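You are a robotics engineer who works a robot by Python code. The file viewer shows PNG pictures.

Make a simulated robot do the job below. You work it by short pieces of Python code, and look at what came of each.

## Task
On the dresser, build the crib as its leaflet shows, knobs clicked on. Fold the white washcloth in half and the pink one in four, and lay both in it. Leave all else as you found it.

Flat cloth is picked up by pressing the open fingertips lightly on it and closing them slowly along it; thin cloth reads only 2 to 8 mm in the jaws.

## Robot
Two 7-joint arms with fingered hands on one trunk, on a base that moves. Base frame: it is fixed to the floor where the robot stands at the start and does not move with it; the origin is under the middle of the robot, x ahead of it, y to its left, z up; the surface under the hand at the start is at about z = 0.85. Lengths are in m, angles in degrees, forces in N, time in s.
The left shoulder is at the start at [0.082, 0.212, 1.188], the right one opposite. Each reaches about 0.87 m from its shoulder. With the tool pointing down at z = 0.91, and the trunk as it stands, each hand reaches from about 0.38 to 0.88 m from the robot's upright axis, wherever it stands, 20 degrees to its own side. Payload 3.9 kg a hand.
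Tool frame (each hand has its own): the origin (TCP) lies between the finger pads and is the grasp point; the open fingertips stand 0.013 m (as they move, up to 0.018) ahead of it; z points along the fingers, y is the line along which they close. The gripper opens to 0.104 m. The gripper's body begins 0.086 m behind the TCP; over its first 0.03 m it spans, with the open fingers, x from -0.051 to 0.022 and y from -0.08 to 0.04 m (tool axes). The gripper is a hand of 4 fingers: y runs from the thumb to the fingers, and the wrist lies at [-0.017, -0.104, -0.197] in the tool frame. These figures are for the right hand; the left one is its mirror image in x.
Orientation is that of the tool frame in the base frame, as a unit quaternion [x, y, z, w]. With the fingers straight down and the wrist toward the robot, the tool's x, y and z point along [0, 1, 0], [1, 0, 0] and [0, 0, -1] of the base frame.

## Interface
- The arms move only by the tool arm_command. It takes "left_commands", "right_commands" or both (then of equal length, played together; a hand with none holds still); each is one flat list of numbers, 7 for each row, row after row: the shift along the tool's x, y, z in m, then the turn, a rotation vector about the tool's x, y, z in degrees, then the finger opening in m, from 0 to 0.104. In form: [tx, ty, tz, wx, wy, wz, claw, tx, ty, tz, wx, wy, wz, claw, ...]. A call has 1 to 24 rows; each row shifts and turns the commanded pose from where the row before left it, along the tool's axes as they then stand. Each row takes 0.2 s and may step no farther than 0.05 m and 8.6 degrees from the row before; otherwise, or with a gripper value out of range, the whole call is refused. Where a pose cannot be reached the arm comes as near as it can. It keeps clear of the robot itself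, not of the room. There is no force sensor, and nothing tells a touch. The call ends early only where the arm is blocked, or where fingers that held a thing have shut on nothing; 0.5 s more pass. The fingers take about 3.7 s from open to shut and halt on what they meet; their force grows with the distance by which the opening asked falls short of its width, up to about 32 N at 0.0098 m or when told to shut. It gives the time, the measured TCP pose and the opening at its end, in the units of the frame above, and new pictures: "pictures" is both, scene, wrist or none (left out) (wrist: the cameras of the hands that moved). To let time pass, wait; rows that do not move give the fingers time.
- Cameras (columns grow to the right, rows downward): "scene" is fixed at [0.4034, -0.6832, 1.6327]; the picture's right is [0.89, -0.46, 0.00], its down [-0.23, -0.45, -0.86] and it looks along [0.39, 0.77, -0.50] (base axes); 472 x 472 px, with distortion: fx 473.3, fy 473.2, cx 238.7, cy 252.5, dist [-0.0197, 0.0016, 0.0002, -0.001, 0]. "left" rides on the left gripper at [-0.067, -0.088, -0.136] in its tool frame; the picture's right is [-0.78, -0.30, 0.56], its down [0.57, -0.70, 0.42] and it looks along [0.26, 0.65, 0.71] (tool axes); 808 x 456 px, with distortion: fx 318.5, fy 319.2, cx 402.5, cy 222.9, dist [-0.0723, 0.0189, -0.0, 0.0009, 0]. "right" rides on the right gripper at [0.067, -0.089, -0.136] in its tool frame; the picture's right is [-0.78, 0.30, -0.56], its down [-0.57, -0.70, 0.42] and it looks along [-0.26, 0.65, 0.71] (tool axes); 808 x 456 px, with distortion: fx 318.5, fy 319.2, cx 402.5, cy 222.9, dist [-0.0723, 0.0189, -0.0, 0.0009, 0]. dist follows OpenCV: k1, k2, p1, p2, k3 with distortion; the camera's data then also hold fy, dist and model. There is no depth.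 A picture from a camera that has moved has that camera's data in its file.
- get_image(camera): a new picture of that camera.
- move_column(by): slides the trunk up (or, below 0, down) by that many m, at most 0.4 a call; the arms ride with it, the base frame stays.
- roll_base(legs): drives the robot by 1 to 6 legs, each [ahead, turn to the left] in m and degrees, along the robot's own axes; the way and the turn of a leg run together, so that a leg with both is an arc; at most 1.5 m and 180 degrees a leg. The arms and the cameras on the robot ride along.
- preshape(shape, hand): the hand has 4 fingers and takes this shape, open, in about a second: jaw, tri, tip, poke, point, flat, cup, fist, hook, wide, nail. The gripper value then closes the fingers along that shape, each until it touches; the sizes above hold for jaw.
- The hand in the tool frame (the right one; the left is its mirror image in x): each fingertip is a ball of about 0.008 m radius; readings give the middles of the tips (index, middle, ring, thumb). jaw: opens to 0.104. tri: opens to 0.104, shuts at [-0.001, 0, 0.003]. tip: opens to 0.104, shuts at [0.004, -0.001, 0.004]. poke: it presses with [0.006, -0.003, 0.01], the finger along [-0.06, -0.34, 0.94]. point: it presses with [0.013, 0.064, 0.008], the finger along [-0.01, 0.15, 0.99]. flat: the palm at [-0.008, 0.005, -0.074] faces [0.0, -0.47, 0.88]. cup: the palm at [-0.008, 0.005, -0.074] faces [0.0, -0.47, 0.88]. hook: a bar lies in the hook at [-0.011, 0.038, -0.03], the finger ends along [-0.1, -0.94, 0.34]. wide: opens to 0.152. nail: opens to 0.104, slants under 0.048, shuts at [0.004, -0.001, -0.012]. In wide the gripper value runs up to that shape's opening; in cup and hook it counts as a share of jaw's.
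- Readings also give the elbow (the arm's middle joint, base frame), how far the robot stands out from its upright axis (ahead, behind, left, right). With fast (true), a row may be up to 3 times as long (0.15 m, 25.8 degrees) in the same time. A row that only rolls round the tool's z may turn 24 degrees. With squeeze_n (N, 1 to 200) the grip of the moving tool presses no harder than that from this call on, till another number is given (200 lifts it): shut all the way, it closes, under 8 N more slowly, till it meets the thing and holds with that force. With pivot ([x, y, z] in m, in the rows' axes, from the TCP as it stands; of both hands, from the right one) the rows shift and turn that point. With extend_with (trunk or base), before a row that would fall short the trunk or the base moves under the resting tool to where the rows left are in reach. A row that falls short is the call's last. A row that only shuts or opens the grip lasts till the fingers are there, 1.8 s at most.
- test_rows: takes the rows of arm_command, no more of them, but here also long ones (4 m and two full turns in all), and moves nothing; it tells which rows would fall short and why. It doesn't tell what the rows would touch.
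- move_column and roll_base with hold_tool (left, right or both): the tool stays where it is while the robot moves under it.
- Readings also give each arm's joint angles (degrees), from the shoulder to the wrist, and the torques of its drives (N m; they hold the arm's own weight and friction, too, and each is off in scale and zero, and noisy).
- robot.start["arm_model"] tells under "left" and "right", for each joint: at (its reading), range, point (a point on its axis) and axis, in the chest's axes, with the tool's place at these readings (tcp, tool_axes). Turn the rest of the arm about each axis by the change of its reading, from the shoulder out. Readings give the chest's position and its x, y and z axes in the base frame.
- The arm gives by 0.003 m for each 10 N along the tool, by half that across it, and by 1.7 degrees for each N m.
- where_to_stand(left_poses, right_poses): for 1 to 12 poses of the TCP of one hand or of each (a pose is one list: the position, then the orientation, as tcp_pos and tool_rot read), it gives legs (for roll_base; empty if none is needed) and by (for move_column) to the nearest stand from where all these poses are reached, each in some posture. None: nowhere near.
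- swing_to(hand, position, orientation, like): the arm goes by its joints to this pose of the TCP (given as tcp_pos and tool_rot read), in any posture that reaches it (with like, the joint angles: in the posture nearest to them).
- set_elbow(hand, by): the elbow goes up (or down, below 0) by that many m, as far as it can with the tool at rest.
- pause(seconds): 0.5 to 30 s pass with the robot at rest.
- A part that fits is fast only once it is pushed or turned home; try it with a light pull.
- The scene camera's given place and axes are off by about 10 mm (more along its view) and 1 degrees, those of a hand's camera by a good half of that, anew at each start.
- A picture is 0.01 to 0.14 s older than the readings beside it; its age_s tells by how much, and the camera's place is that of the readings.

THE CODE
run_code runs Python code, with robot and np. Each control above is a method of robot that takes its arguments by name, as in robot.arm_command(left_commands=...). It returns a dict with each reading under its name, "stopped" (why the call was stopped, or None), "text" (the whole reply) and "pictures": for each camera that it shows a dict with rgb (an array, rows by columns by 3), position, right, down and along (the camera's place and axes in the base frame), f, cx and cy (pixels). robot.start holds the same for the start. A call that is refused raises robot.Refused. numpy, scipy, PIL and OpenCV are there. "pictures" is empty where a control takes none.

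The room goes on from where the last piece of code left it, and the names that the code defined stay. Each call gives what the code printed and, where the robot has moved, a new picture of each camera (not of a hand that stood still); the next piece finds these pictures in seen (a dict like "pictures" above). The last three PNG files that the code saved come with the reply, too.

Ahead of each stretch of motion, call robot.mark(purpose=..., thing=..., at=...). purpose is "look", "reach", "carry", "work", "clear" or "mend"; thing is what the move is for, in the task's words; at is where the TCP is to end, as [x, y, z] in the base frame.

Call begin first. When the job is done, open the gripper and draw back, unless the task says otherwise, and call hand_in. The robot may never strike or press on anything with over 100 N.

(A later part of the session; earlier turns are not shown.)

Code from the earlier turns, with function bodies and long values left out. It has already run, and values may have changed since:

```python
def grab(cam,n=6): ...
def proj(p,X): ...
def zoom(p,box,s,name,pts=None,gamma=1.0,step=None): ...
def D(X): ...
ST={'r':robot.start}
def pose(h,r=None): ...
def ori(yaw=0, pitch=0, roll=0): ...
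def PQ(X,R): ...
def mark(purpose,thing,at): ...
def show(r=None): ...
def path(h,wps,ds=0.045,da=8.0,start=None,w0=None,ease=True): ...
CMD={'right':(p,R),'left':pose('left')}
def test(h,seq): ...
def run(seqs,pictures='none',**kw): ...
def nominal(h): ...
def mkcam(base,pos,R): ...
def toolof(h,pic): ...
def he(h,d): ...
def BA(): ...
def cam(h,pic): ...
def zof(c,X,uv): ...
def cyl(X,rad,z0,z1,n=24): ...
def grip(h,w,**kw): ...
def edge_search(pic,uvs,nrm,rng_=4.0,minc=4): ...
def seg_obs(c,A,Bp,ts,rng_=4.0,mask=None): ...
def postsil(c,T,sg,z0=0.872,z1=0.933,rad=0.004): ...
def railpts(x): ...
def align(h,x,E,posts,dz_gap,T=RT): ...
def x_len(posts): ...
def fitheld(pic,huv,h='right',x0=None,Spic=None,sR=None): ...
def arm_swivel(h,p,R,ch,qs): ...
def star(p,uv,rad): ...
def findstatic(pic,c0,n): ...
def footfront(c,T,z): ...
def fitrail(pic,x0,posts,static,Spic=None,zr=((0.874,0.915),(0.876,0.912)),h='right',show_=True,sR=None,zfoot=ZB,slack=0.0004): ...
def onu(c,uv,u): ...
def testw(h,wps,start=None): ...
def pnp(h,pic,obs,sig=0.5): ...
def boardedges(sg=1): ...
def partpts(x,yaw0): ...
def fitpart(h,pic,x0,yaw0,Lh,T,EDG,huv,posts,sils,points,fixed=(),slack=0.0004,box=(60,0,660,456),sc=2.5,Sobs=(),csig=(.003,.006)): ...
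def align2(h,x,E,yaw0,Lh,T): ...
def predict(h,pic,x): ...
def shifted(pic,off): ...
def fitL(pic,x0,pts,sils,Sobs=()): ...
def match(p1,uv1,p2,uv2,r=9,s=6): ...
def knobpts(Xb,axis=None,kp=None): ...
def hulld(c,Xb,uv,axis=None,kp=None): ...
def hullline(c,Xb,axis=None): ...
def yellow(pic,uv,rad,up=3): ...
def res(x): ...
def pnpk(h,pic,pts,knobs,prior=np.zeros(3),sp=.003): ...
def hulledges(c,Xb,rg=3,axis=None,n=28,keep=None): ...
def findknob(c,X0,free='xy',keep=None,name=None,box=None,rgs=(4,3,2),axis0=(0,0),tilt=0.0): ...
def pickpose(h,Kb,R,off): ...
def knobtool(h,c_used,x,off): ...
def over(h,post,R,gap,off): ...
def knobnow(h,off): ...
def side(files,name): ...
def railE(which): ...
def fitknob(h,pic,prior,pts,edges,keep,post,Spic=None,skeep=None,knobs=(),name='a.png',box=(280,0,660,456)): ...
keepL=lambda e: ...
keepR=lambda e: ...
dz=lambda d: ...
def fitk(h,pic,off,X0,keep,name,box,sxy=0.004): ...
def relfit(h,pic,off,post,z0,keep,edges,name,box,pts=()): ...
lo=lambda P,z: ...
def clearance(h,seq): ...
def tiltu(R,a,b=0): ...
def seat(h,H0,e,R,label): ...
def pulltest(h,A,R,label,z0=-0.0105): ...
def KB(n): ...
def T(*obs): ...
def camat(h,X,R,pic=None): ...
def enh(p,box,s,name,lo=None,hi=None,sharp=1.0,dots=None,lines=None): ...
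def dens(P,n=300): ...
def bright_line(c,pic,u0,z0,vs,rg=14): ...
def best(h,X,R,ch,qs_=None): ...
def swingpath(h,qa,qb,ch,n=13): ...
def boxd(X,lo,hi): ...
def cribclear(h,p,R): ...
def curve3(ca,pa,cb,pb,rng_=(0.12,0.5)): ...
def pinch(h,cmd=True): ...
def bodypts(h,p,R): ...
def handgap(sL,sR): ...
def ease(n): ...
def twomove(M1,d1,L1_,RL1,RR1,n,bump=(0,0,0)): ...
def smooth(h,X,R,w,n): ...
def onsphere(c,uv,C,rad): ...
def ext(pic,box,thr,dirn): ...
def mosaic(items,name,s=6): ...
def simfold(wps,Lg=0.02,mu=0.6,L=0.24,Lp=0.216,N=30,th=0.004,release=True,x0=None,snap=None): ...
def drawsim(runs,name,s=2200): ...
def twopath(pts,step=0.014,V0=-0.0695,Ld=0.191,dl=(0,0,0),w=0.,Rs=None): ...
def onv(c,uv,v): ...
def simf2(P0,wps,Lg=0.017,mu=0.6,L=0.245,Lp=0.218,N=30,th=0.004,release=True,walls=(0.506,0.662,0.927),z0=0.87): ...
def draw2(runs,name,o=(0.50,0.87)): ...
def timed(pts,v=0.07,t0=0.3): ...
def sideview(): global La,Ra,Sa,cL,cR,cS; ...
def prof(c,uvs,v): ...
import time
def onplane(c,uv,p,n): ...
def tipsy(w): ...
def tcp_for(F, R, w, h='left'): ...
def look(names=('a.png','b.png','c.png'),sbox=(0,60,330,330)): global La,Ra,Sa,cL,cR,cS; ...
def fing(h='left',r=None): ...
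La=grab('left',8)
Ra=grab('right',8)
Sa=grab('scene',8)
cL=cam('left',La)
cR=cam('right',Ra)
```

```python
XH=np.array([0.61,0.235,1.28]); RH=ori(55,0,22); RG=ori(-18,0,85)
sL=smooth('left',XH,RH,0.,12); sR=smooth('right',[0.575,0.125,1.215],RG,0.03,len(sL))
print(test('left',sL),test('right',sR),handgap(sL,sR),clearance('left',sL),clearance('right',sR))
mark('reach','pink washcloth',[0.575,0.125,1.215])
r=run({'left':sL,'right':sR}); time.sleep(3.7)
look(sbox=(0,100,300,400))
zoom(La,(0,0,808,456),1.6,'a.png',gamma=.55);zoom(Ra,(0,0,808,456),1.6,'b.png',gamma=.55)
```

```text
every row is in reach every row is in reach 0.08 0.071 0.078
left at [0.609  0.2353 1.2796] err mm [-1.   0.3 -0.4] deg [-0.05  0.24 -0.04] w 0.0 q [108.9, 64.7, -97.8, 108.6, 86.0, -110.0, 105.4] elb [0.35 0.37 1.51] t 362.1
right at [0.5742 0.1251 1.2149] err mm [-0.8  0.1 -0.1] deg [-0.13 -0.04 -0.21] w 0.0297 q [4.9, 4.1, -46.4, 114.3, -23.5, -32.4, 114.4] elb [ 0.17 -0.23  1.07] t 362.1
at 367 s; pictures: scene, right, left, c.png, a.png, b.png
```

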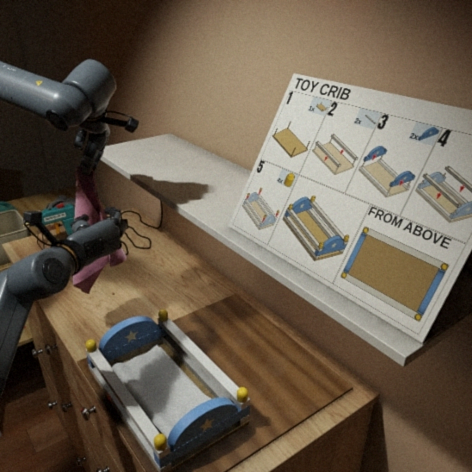

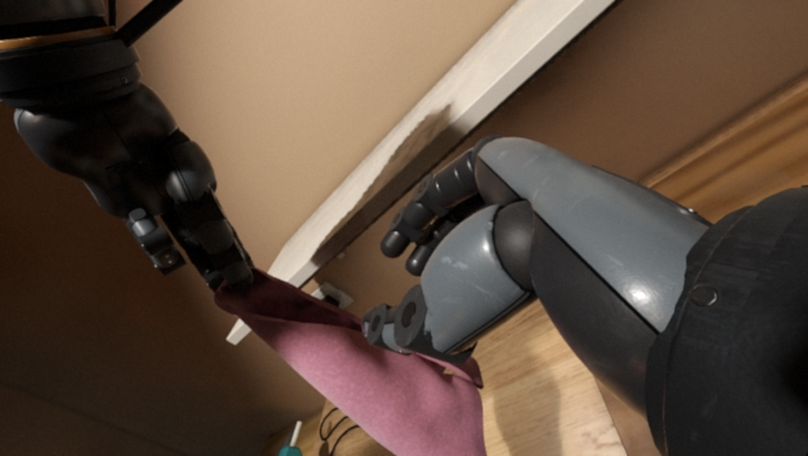

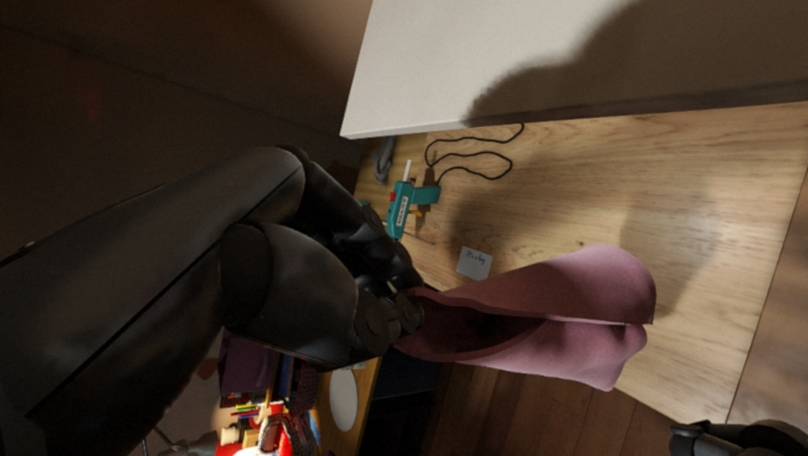

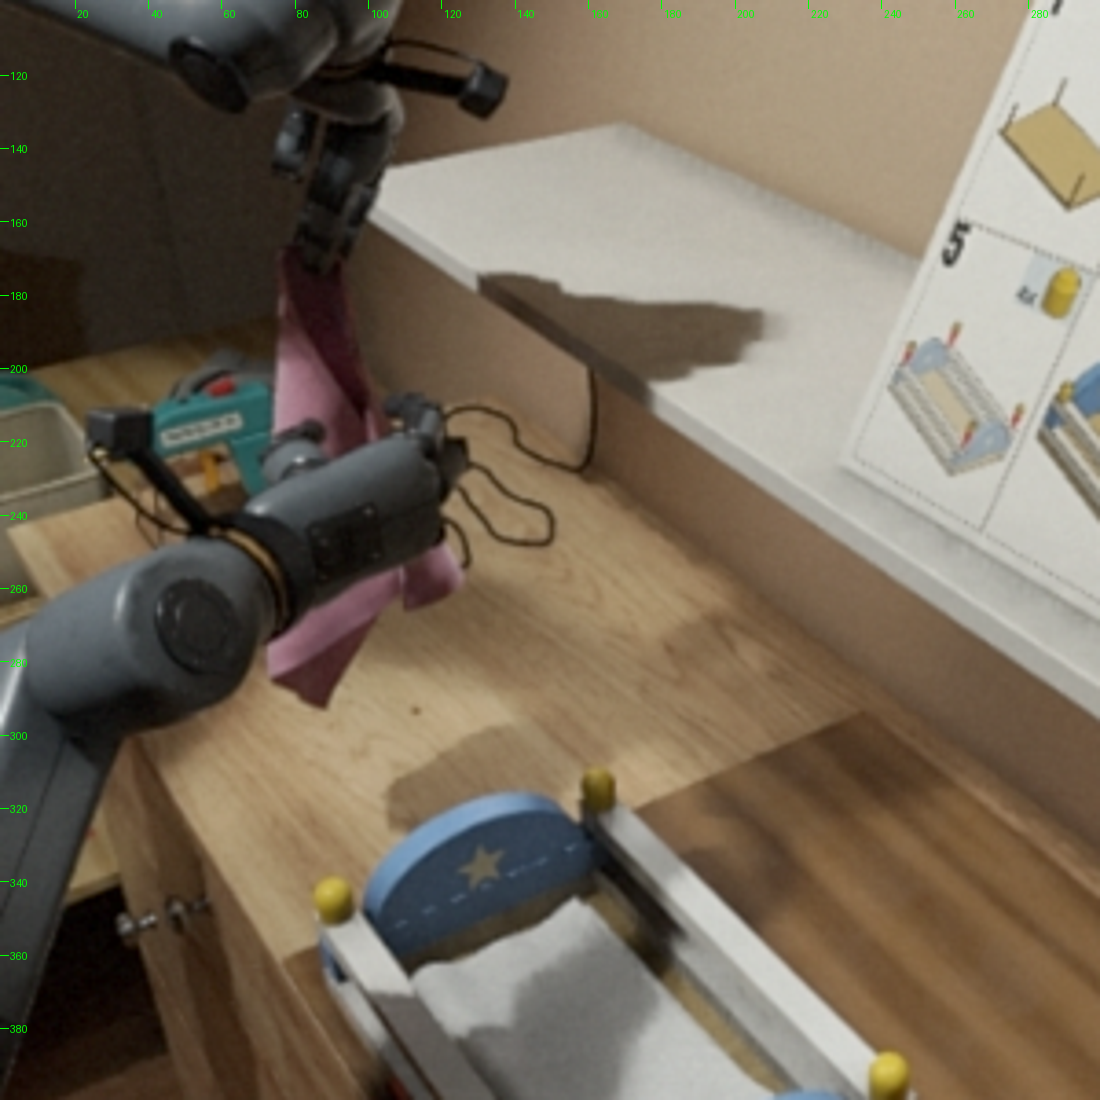

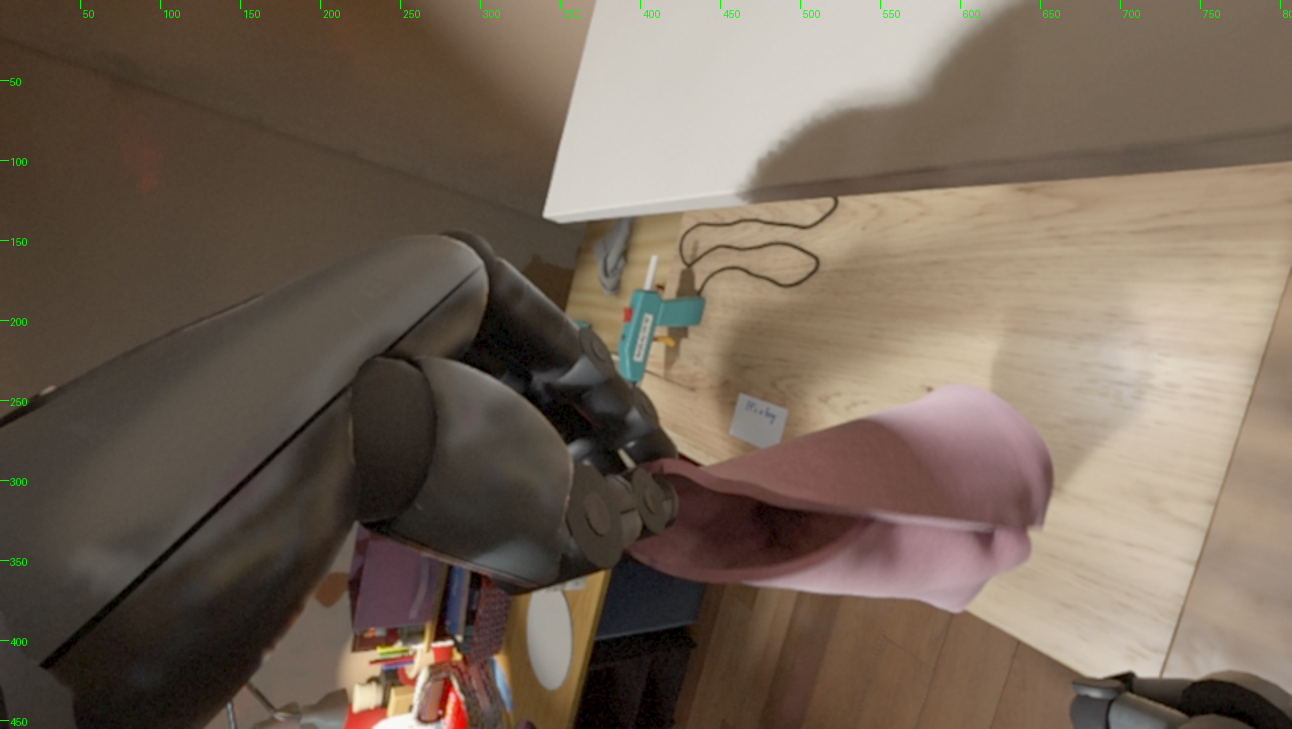

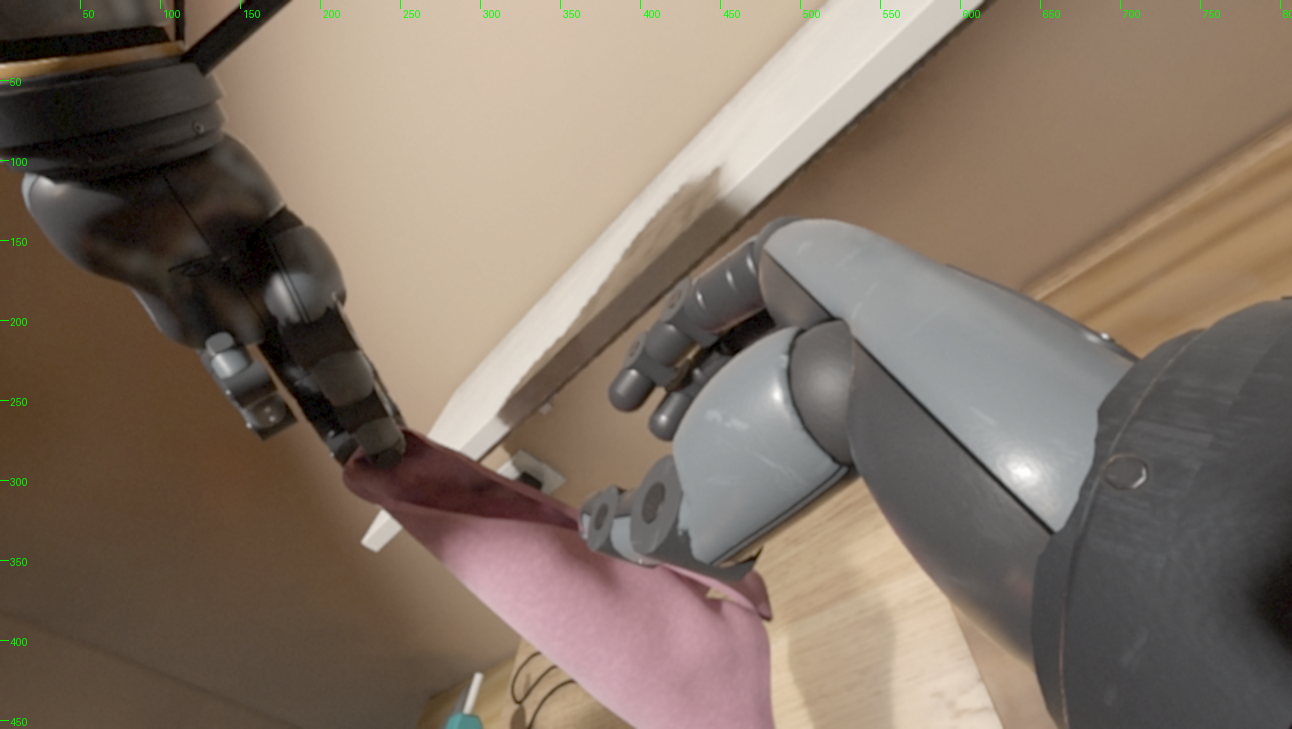

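```python
time.sleep(3.7)
La=grab('left',8);Ra=grab('right',8);Sa=grab('scene',8);cL=cam('left',La);cR=cam('right',Ra);cS=cam('scene',Sa)
zoom(La,(380,230,690,400),3.8,'a.png',gamma=.5); zoom(Ra,(200,240,510,456),3.8,'b.png',gamma=.55);zoom(Sa,(60,150,140,305),7,'c.png',gamma=.6)
print(D(cL['position']),D(cR['position']))
```

```text
[0.65349171 0.10616834 1.37479382] [0.44807587 0.02740585 1.29011398]
at 367 s; pictures: a.png, b.png, c.png
```

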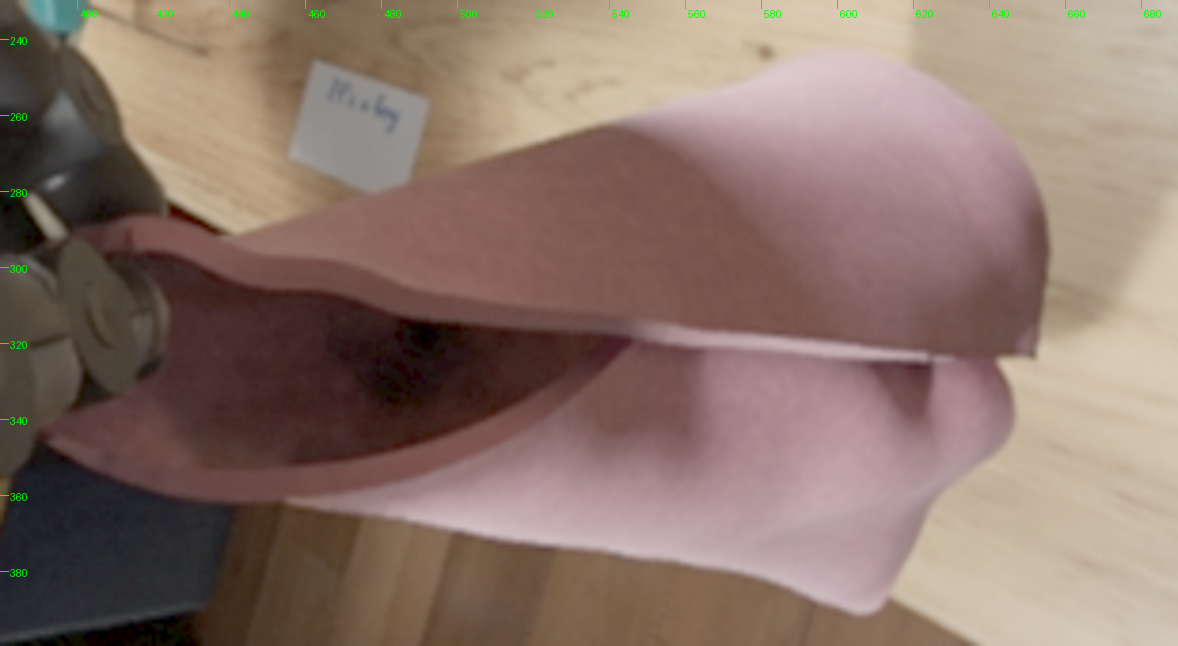

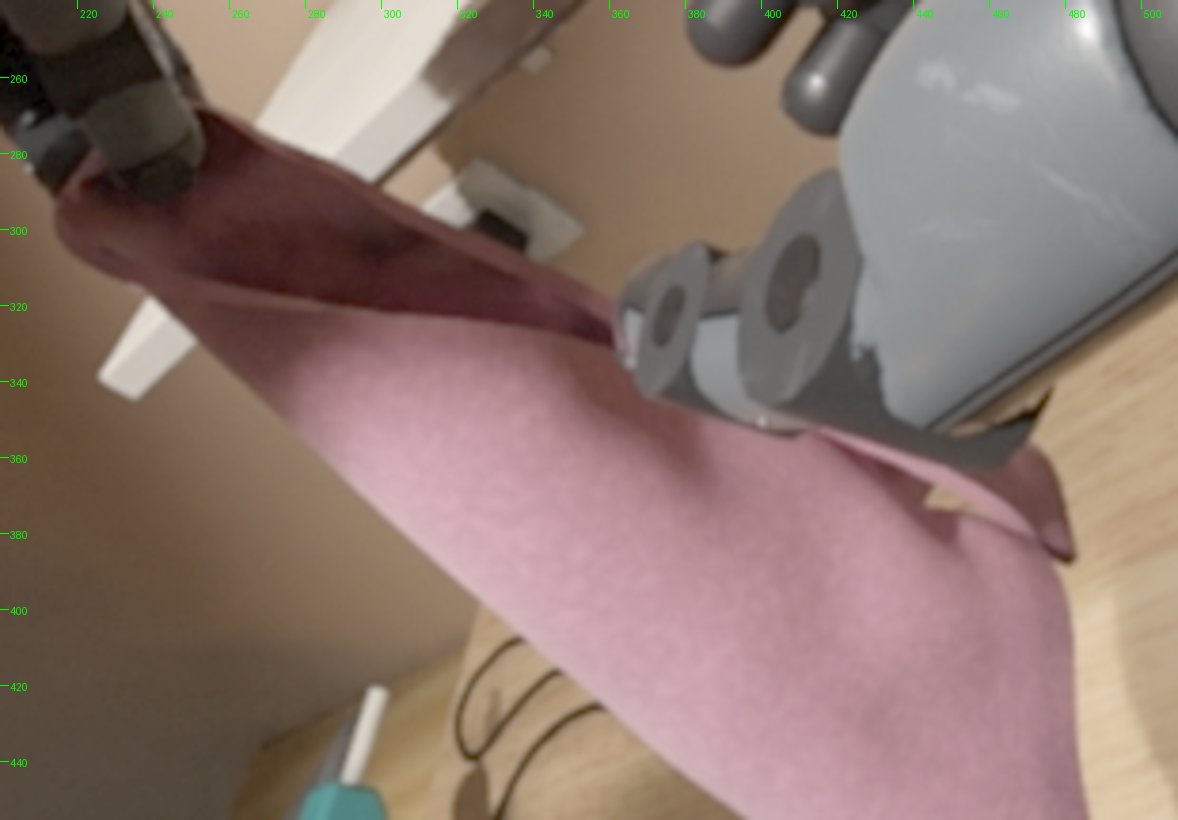

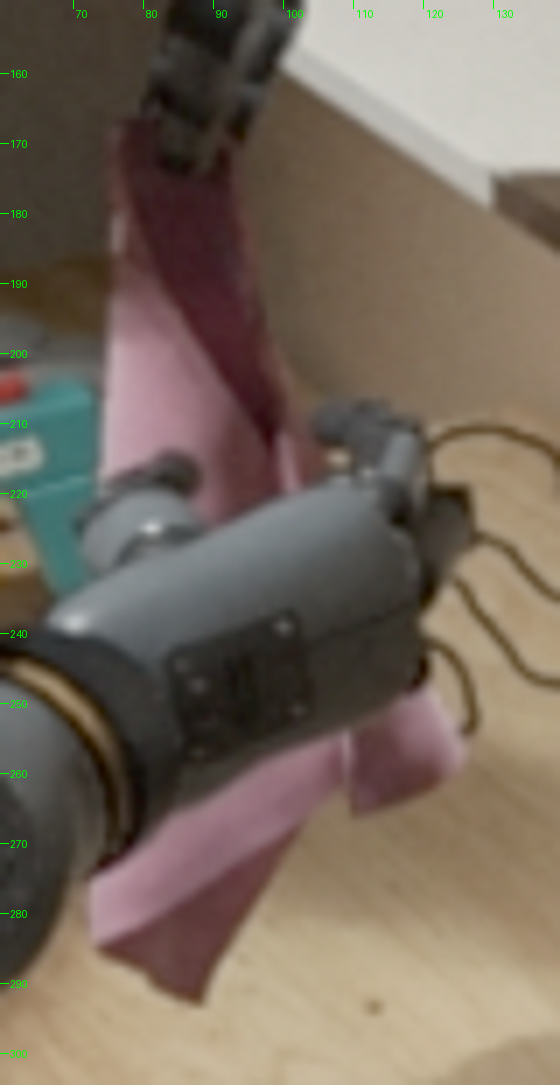

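```python
Bc=T((cL,(652,323)),(cR,(481,386)),(cS,(110,266)))
print('outer hem'); Hm=curve3(cR,[(255,269),(280,281),(310,296),(340,311),(360,322),(415,354),(440,362),(460,372),(472,381)],cL,[(415,290),(430,293),(445,301),(465,302),(490,310),(520,314),(545,316),(580,319),(620,323),(645,324),(652,323)],rng_=(0.15,0.45))
print('inner hem');Hi=curve3(cR,[(217,298),(235,311),(260,316),(290,320),(325,324),(355,329)],cL,[(393,345),(410,353),(430,357),(460,356),(490,350),(515,340),(535,326),(545,320)],rng_=(0.15,0.4))
print('side');Hs=curve3(cS,[(113,265),(118,263),(122,261),(125,258)],cL,[(652,323),(655,300),(654,285),(645,268),(630,253),(612,245),(598,244)],rng_=(0.8,1.3))
T((cL,(646,340)),(cR,(482,405)))
print(fing('left'),fing('right'))
p,R=pose('right'); t=np.array(ST['r']['right_fingertips']); print(t,proj(cL,p+R.apply(t[3])),proj(cR,pose('left')[0]+pose('left')[1].apply(ST['r']['left_fingertips'][3])))
```

```text
[0.6093 0.1927 1.0494] [[-2.9, 0.7], [3.0, 1.4], [0.9, -0.8]]
outer hem
(255, 269) [0.6151 0.2257 1.2726] 0.2
(280, 281) [0.613  0.2195 1.2532] 0.1
(310, 296) [0.6109 0.2131 1.2293] 0.3
(340, 311) [0.6107 0.2089 1.2037] 0.2
(360, 322) [0.6104 0.207  1.1852] 0.1
(415, 354) [0.6088 0.2026 1.1287] 0.2
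(440, 362) [0.6097 0.1957 1.1054] 0.1
(460, 372) [0.6099 0.1931 1.0823] 0.1
(472, 381) [0.6091 0.1937 1.0653] 0.2
inner hem
(217, 298) [0.5828 0.2317 1.2822] 8.8
(235, 311) [0.5804 0.2303 1.268 ] 0.1
(260, 316) [0.5811 0.2221 1.2533] 0.2
(290, 320) [0.5854 0.2152 1.2352] 0.1
(325, 324) [0.5937 0.2099 1.2118] 0.2
(355, 329) [0.6047 0.2103 1.1863] 0.2
side
(113, 265) [0.6139 0.1914 1.0488] 0.2
(118, 263) [0.6273 0.1935 1.0483] 0.0
(122, 261) [0.6669 0.2702 1.0016] 0.1
(125, 258) [0.6506 0.2048 1.0482] 0.0
[0.5944 0.1935 1.0509] [[-3.7, 0.3], [2.4, -1.9]]
(array([0.60878228, 0.24169263, 1.27733414]), array([0.60268446, 0.22758533, 1.27692419])) (array([0.59738566, 0.12194989, 1.2136006 ]), array([0.55146768, 0.1353345 , 1.21433764]))
[[ 0.009   0.0233  0.004 ]
 [-0.0109  0.0227  0.0046]
 [-0.0299 -0.0071 -0.0539]
 [-0.0003 -0.0248  0.0026]] [[627.3209991  528.05829914]] [[240.84490078 278.65360991]]
at 367 s; pictures: none, as the robot has not moved
```

```python
def tcp_thumb(Th,R,w): return np.array(Th)-D(R.apply([0,-(0.0095+w/2),0.0026]))
R1=ori(3,0,86); w=0.03
wps=[(tcp_thumb([0.580,0.185,1.234],R1,w),R1,w),(tcp_thumb([0.595,0.212,1.236],R1,w),R1,w),(tcp_thumb([0.602,0.234,1.236],R1,w),R1,w)]
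sR=path('right',wps,ds=0.012,da=5); print(len(sR),test('right',sR),clearance('right',sR),handgap([(CMD['left'][0],CMD['left'][1],0)]*len(sR),sR))
mark('reach','pink washcloth',wps[-1][0])
r=run({'right':sR})
look(sbox=(0,100,300,400))
zoom(La,(300,180,808,456),2.4,'a.png',gamma=.55);zoom(Ra,(200,150,620,456),2.8,'b.png',gamma=.55)
```

```text
11 every row is in reach 0.018 0.007
right at [0.6253 0.2331 1.2362] err mm [-1.3  0.4  0. ] deg [ 0.31  0.09 -0.02] w 0.0297 q [37.6, 9.6, -51.2, 92.3, 8.3, -19.4, 115.0] elb [ 0.33 -0.24  1.14] t 369.6
at 371 s; pictures: scene, right, c.png, a.png, b.png
```

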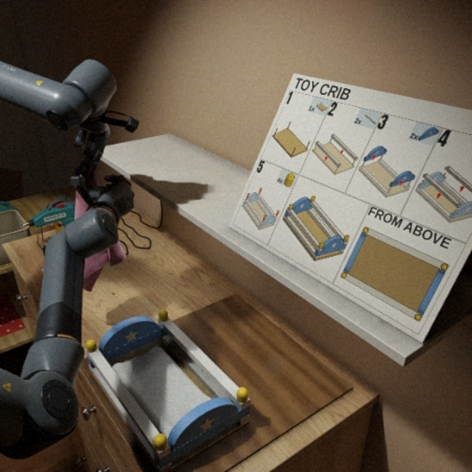

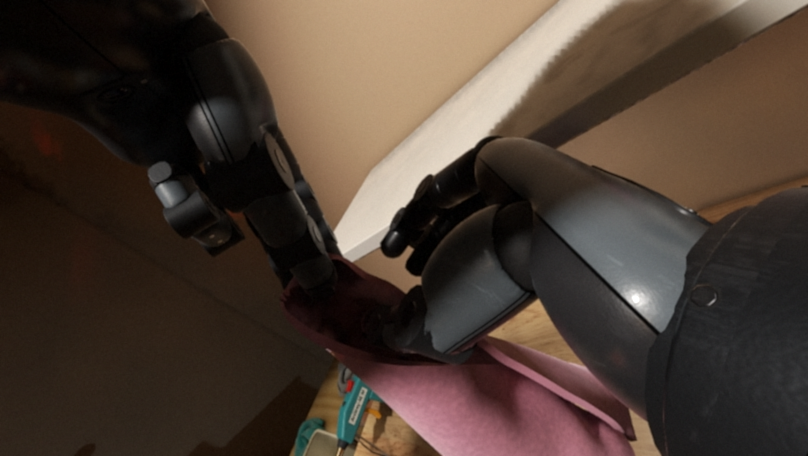

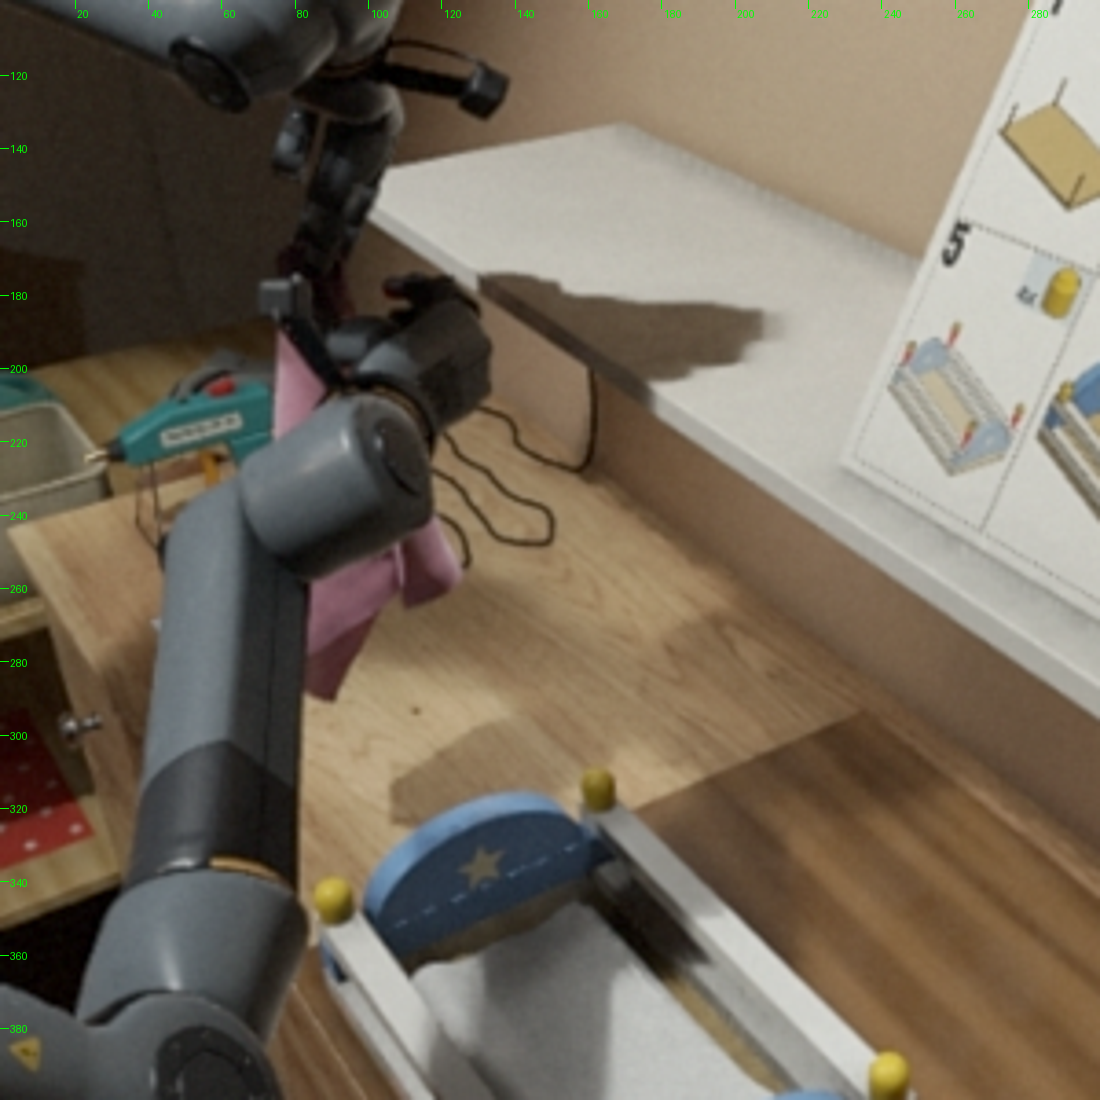

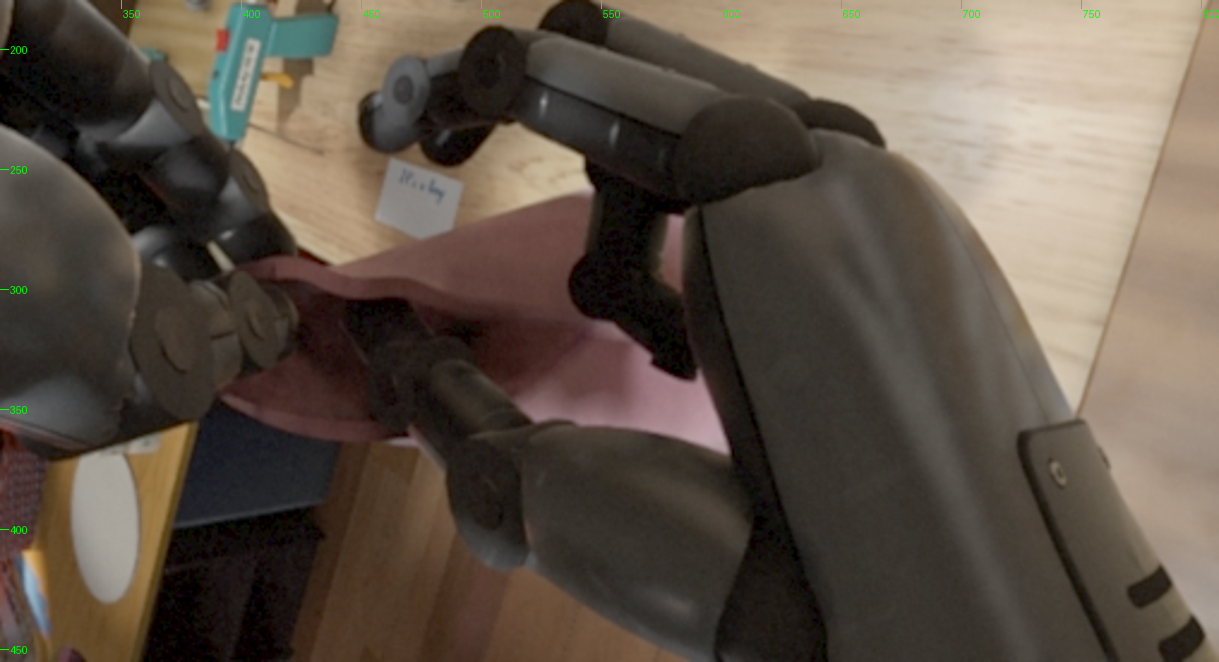

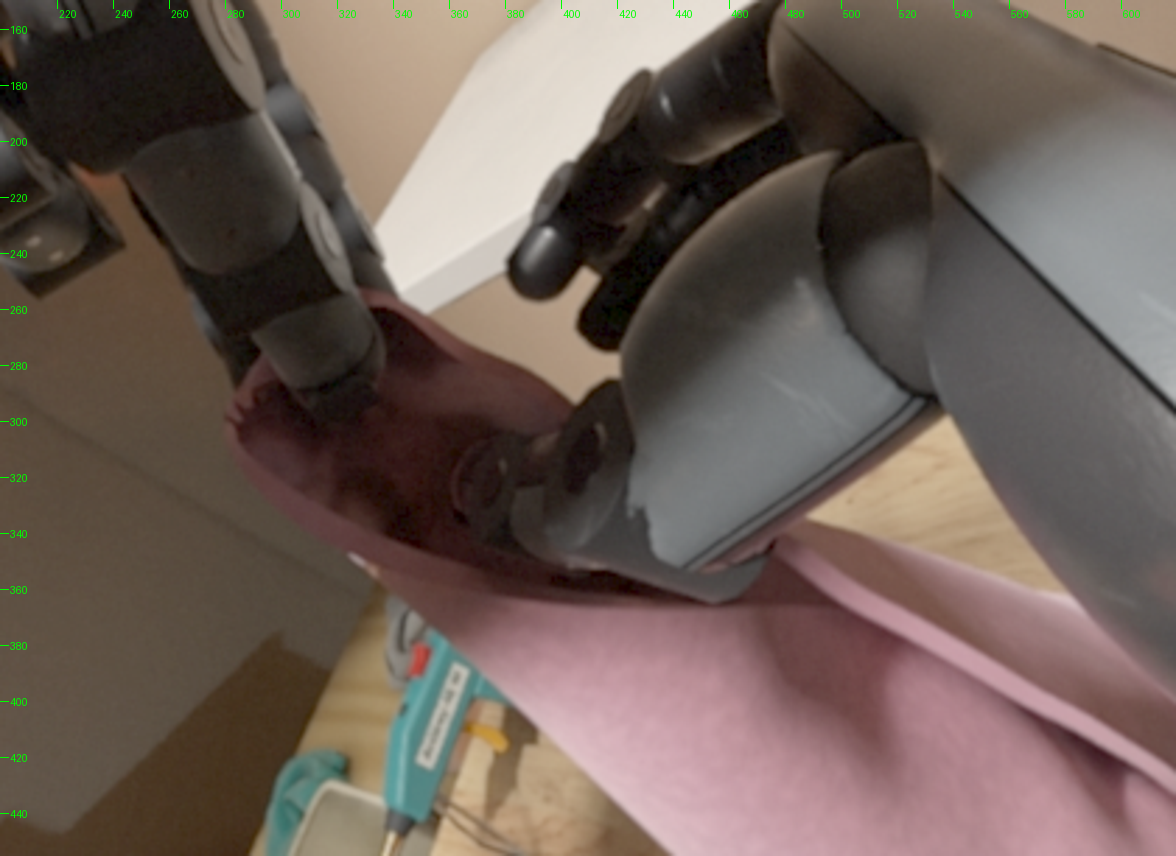

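```python
wps=[(tcp_thumb(Th,ori(y,0,86),w),ori(y,0,86),w) for Th,y,w in (([0.607,0.230,1.21],0,0.03),([0.616,0.222,1.17],-6,0.026),([0.624,0.211,1.125],-14,0.022),([0.628,0.203,1.078],-20,0.022))]
sR=path('right',wps,ds=0.014,da=5); print(len(sR),test('right',sR),clearance('right',sR))
mark('reach','pink washcloth',wps[-1][0])
r=run({'right':sR}); time.sleep(3.7)
look(sbox=(0,100,300,400))
zoom(La,(300,150,808,456),2.4,'a.png',gamma=.55);zoom(Ra,(100,100,620,456),2.4,'b.png',gamma=.55)
```

```text
12 right hand would fall short: row 10, 11, 12 (row 10: the arm would meet the robot's body; short by 0.014 m and 2.0 degrees; another posture of the arm reaches the last pose; with extend_with the robot looks for a place from which the rows are in reach) 0.01
!! None ["right hand out of reach, approached as far as the arm can: row 10 (row 10: the arm would meet the robot's body; short by 0.014 m and 2.0 degrees)"]
right at [0.642  0.2025 1.118 ] err mm [0. 0. 0.] deg [0. 0. 0.] w 0.0234 q [15.9, -6.6, -38.7, 73.7, -62.3, -5.6, 155.1] elb [ 0.22 -0.18  1.09] t 373.6
at 376 s; pictures: scene, right, c.png, a.png, b.png
```

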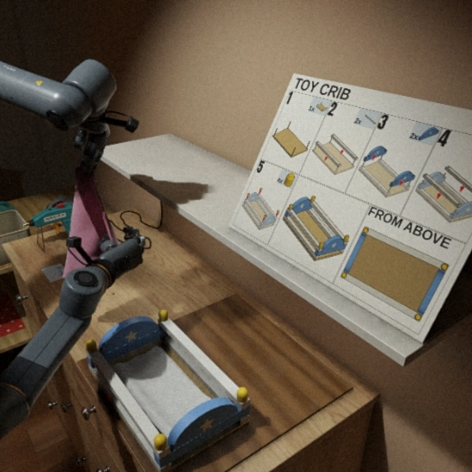

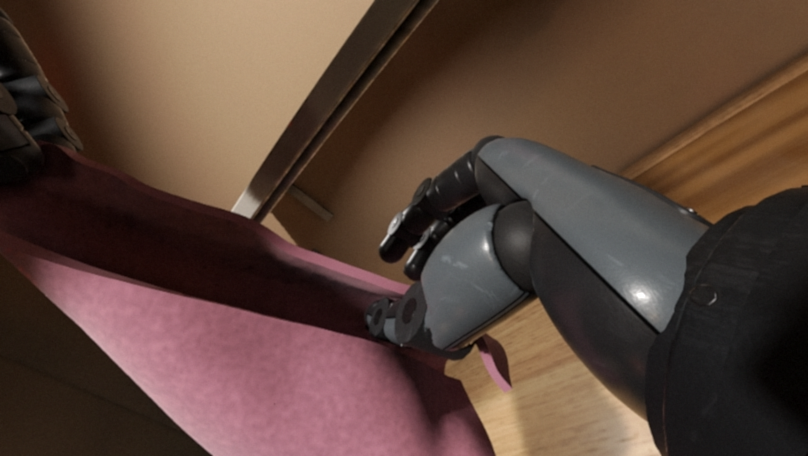

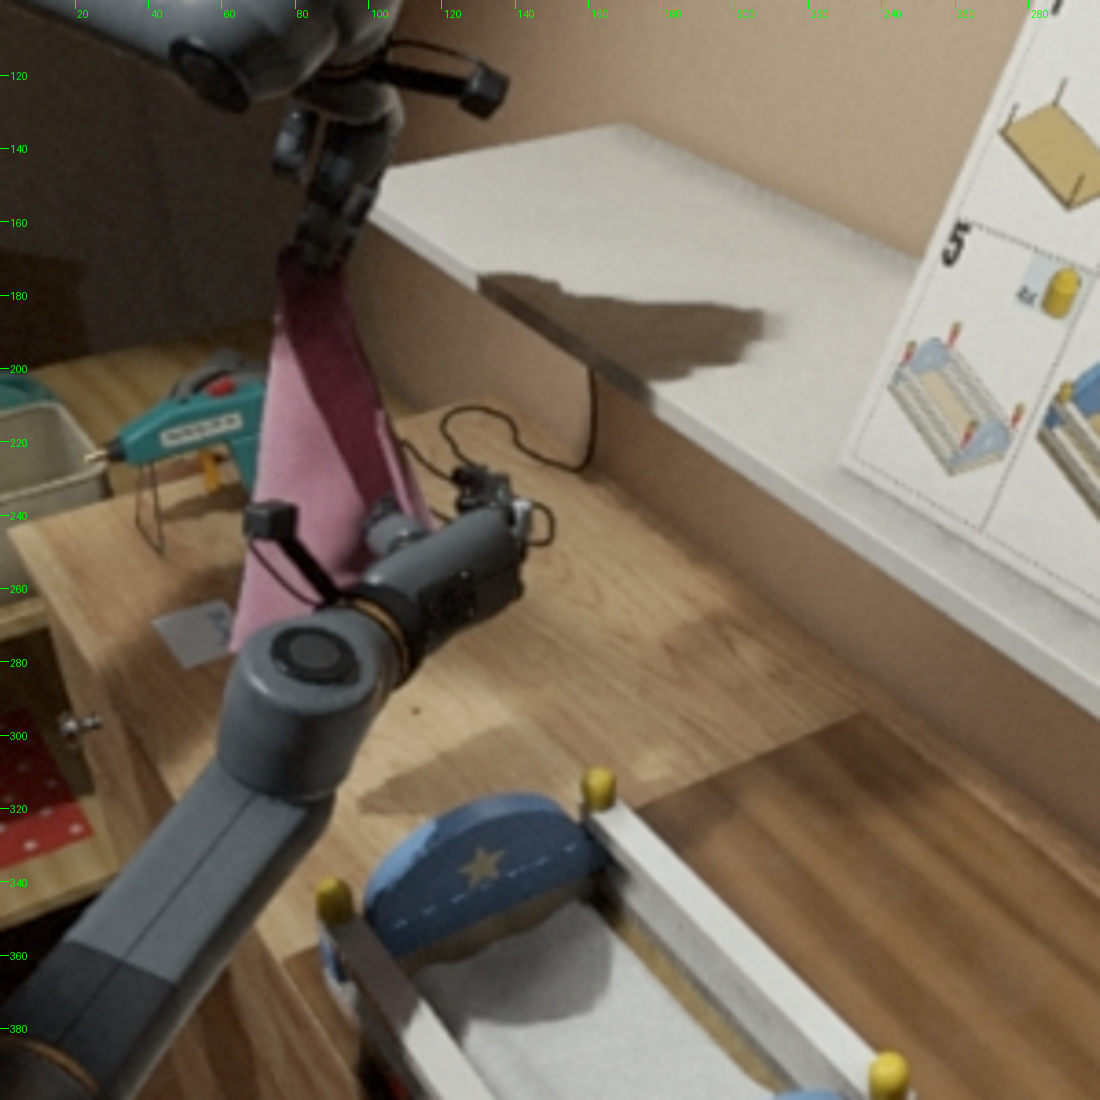

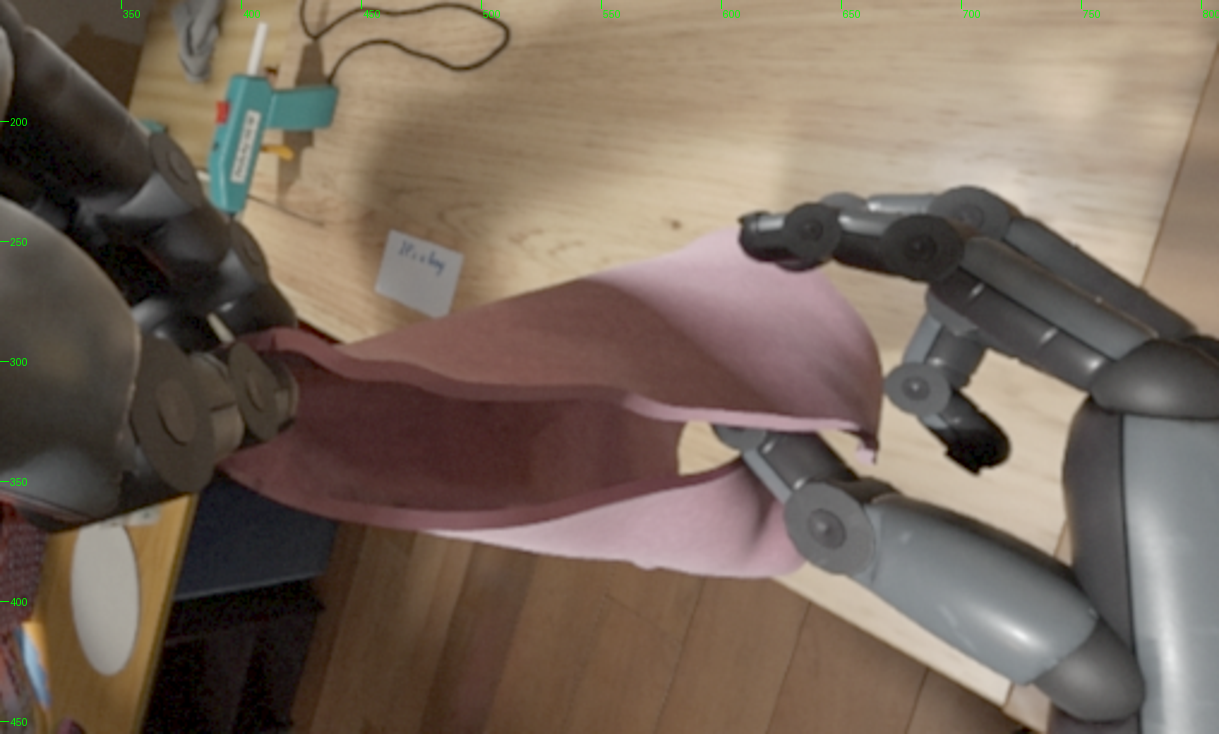

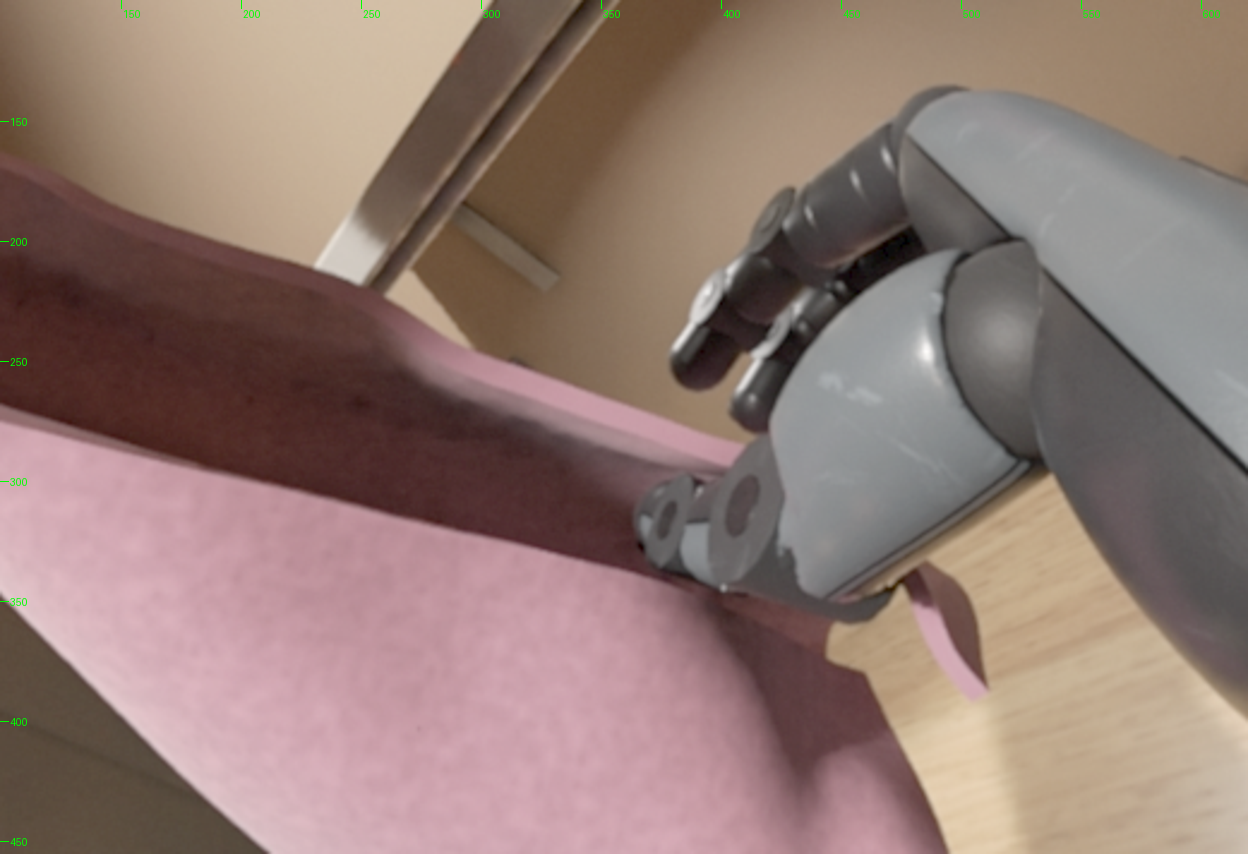

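```python
La=grab('left',6);Ra=grab('right',6);cL=cam('left',La);cR=cam('right',Ra)
zoom(La,(540,220,740,400),5.5,'a.png',gamma=.6); zoom(Ra,(340,240,540,420),5.5,'b.png',gamma=.6)
Bc=T((cL,(663,341)),(cR,(508,390)))
Hm=curve3(cR,[(200,204),(255,230),(300,254),(350,272),(400,290),(482,348),(495,372)],cL,[(445,301),(470,305),(500,314),(550,313),(575,321),(620,325),(655,327),(662,332),(663,341)],rng_=(0.1,0.3))
show(); print(fing('right'))
for dz_ in (0.04,0.05):
    s=smooth('left',XH+[0,0,dz_],RH,0.,5); print(test('left',s))
print(testw('right',[([0.645,0.195,1.075],ori(-10,0,80),0.022)]));print(testw('right',[([0.645,0.185,1.075],ori(0,0,75),0.022)]))
```

```text
[0.6009 0.1794 1.0597] [[-2.5, 0.1], [2.7, -2.1]]
(200, 204) [0.6135 0.2038 1.2155] 0.1
(255, 230) [0.6148 0.1998 1.1931] 0.3
(300, 254) [0.6126 0.1943 1.1735] 0.2
(350, 272) [0.6137 0.1877 1.1529] 0.2
(400, 290) [0.6148 0.1809 1.131 ] 0.1
(482, 348) [0.6122 0.1792 1.0797] 0.1
(495, 372) [0.6099 0.1855 1.0623] 0.1
left [0.609  0.2356 1.2795] ypr [54.85  0.2  22.16] w 0.0 q [108.8, 64.7, -97.8, 108.6, 86.0, -110.0, 105.4] elb [0.354 0.369 1.507]
right [0.642  0.2025 1.118 ] ypr [-1.477e+01  2.000e-02  8.616e+01] w 0.0234 q [15.9, -6.6, -38.7, 73.7, -62.3, -5.6, 155.1] elb [ 0.224 -0.177  1.092]
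t 373.6 base [ 0.062 -0.012] -0.22 chest [ 0.057 -0.01   1.361] stopped None
(array([0.66156995, 0.20151866, 1.11631618]), array([0.62429849, 0.2103808 , 1.1188951 ]))
every row is in reach
every row is in reach
every row is in reach
every row is in reach
at 376 s; pictures: scene, a.png, b.png
```

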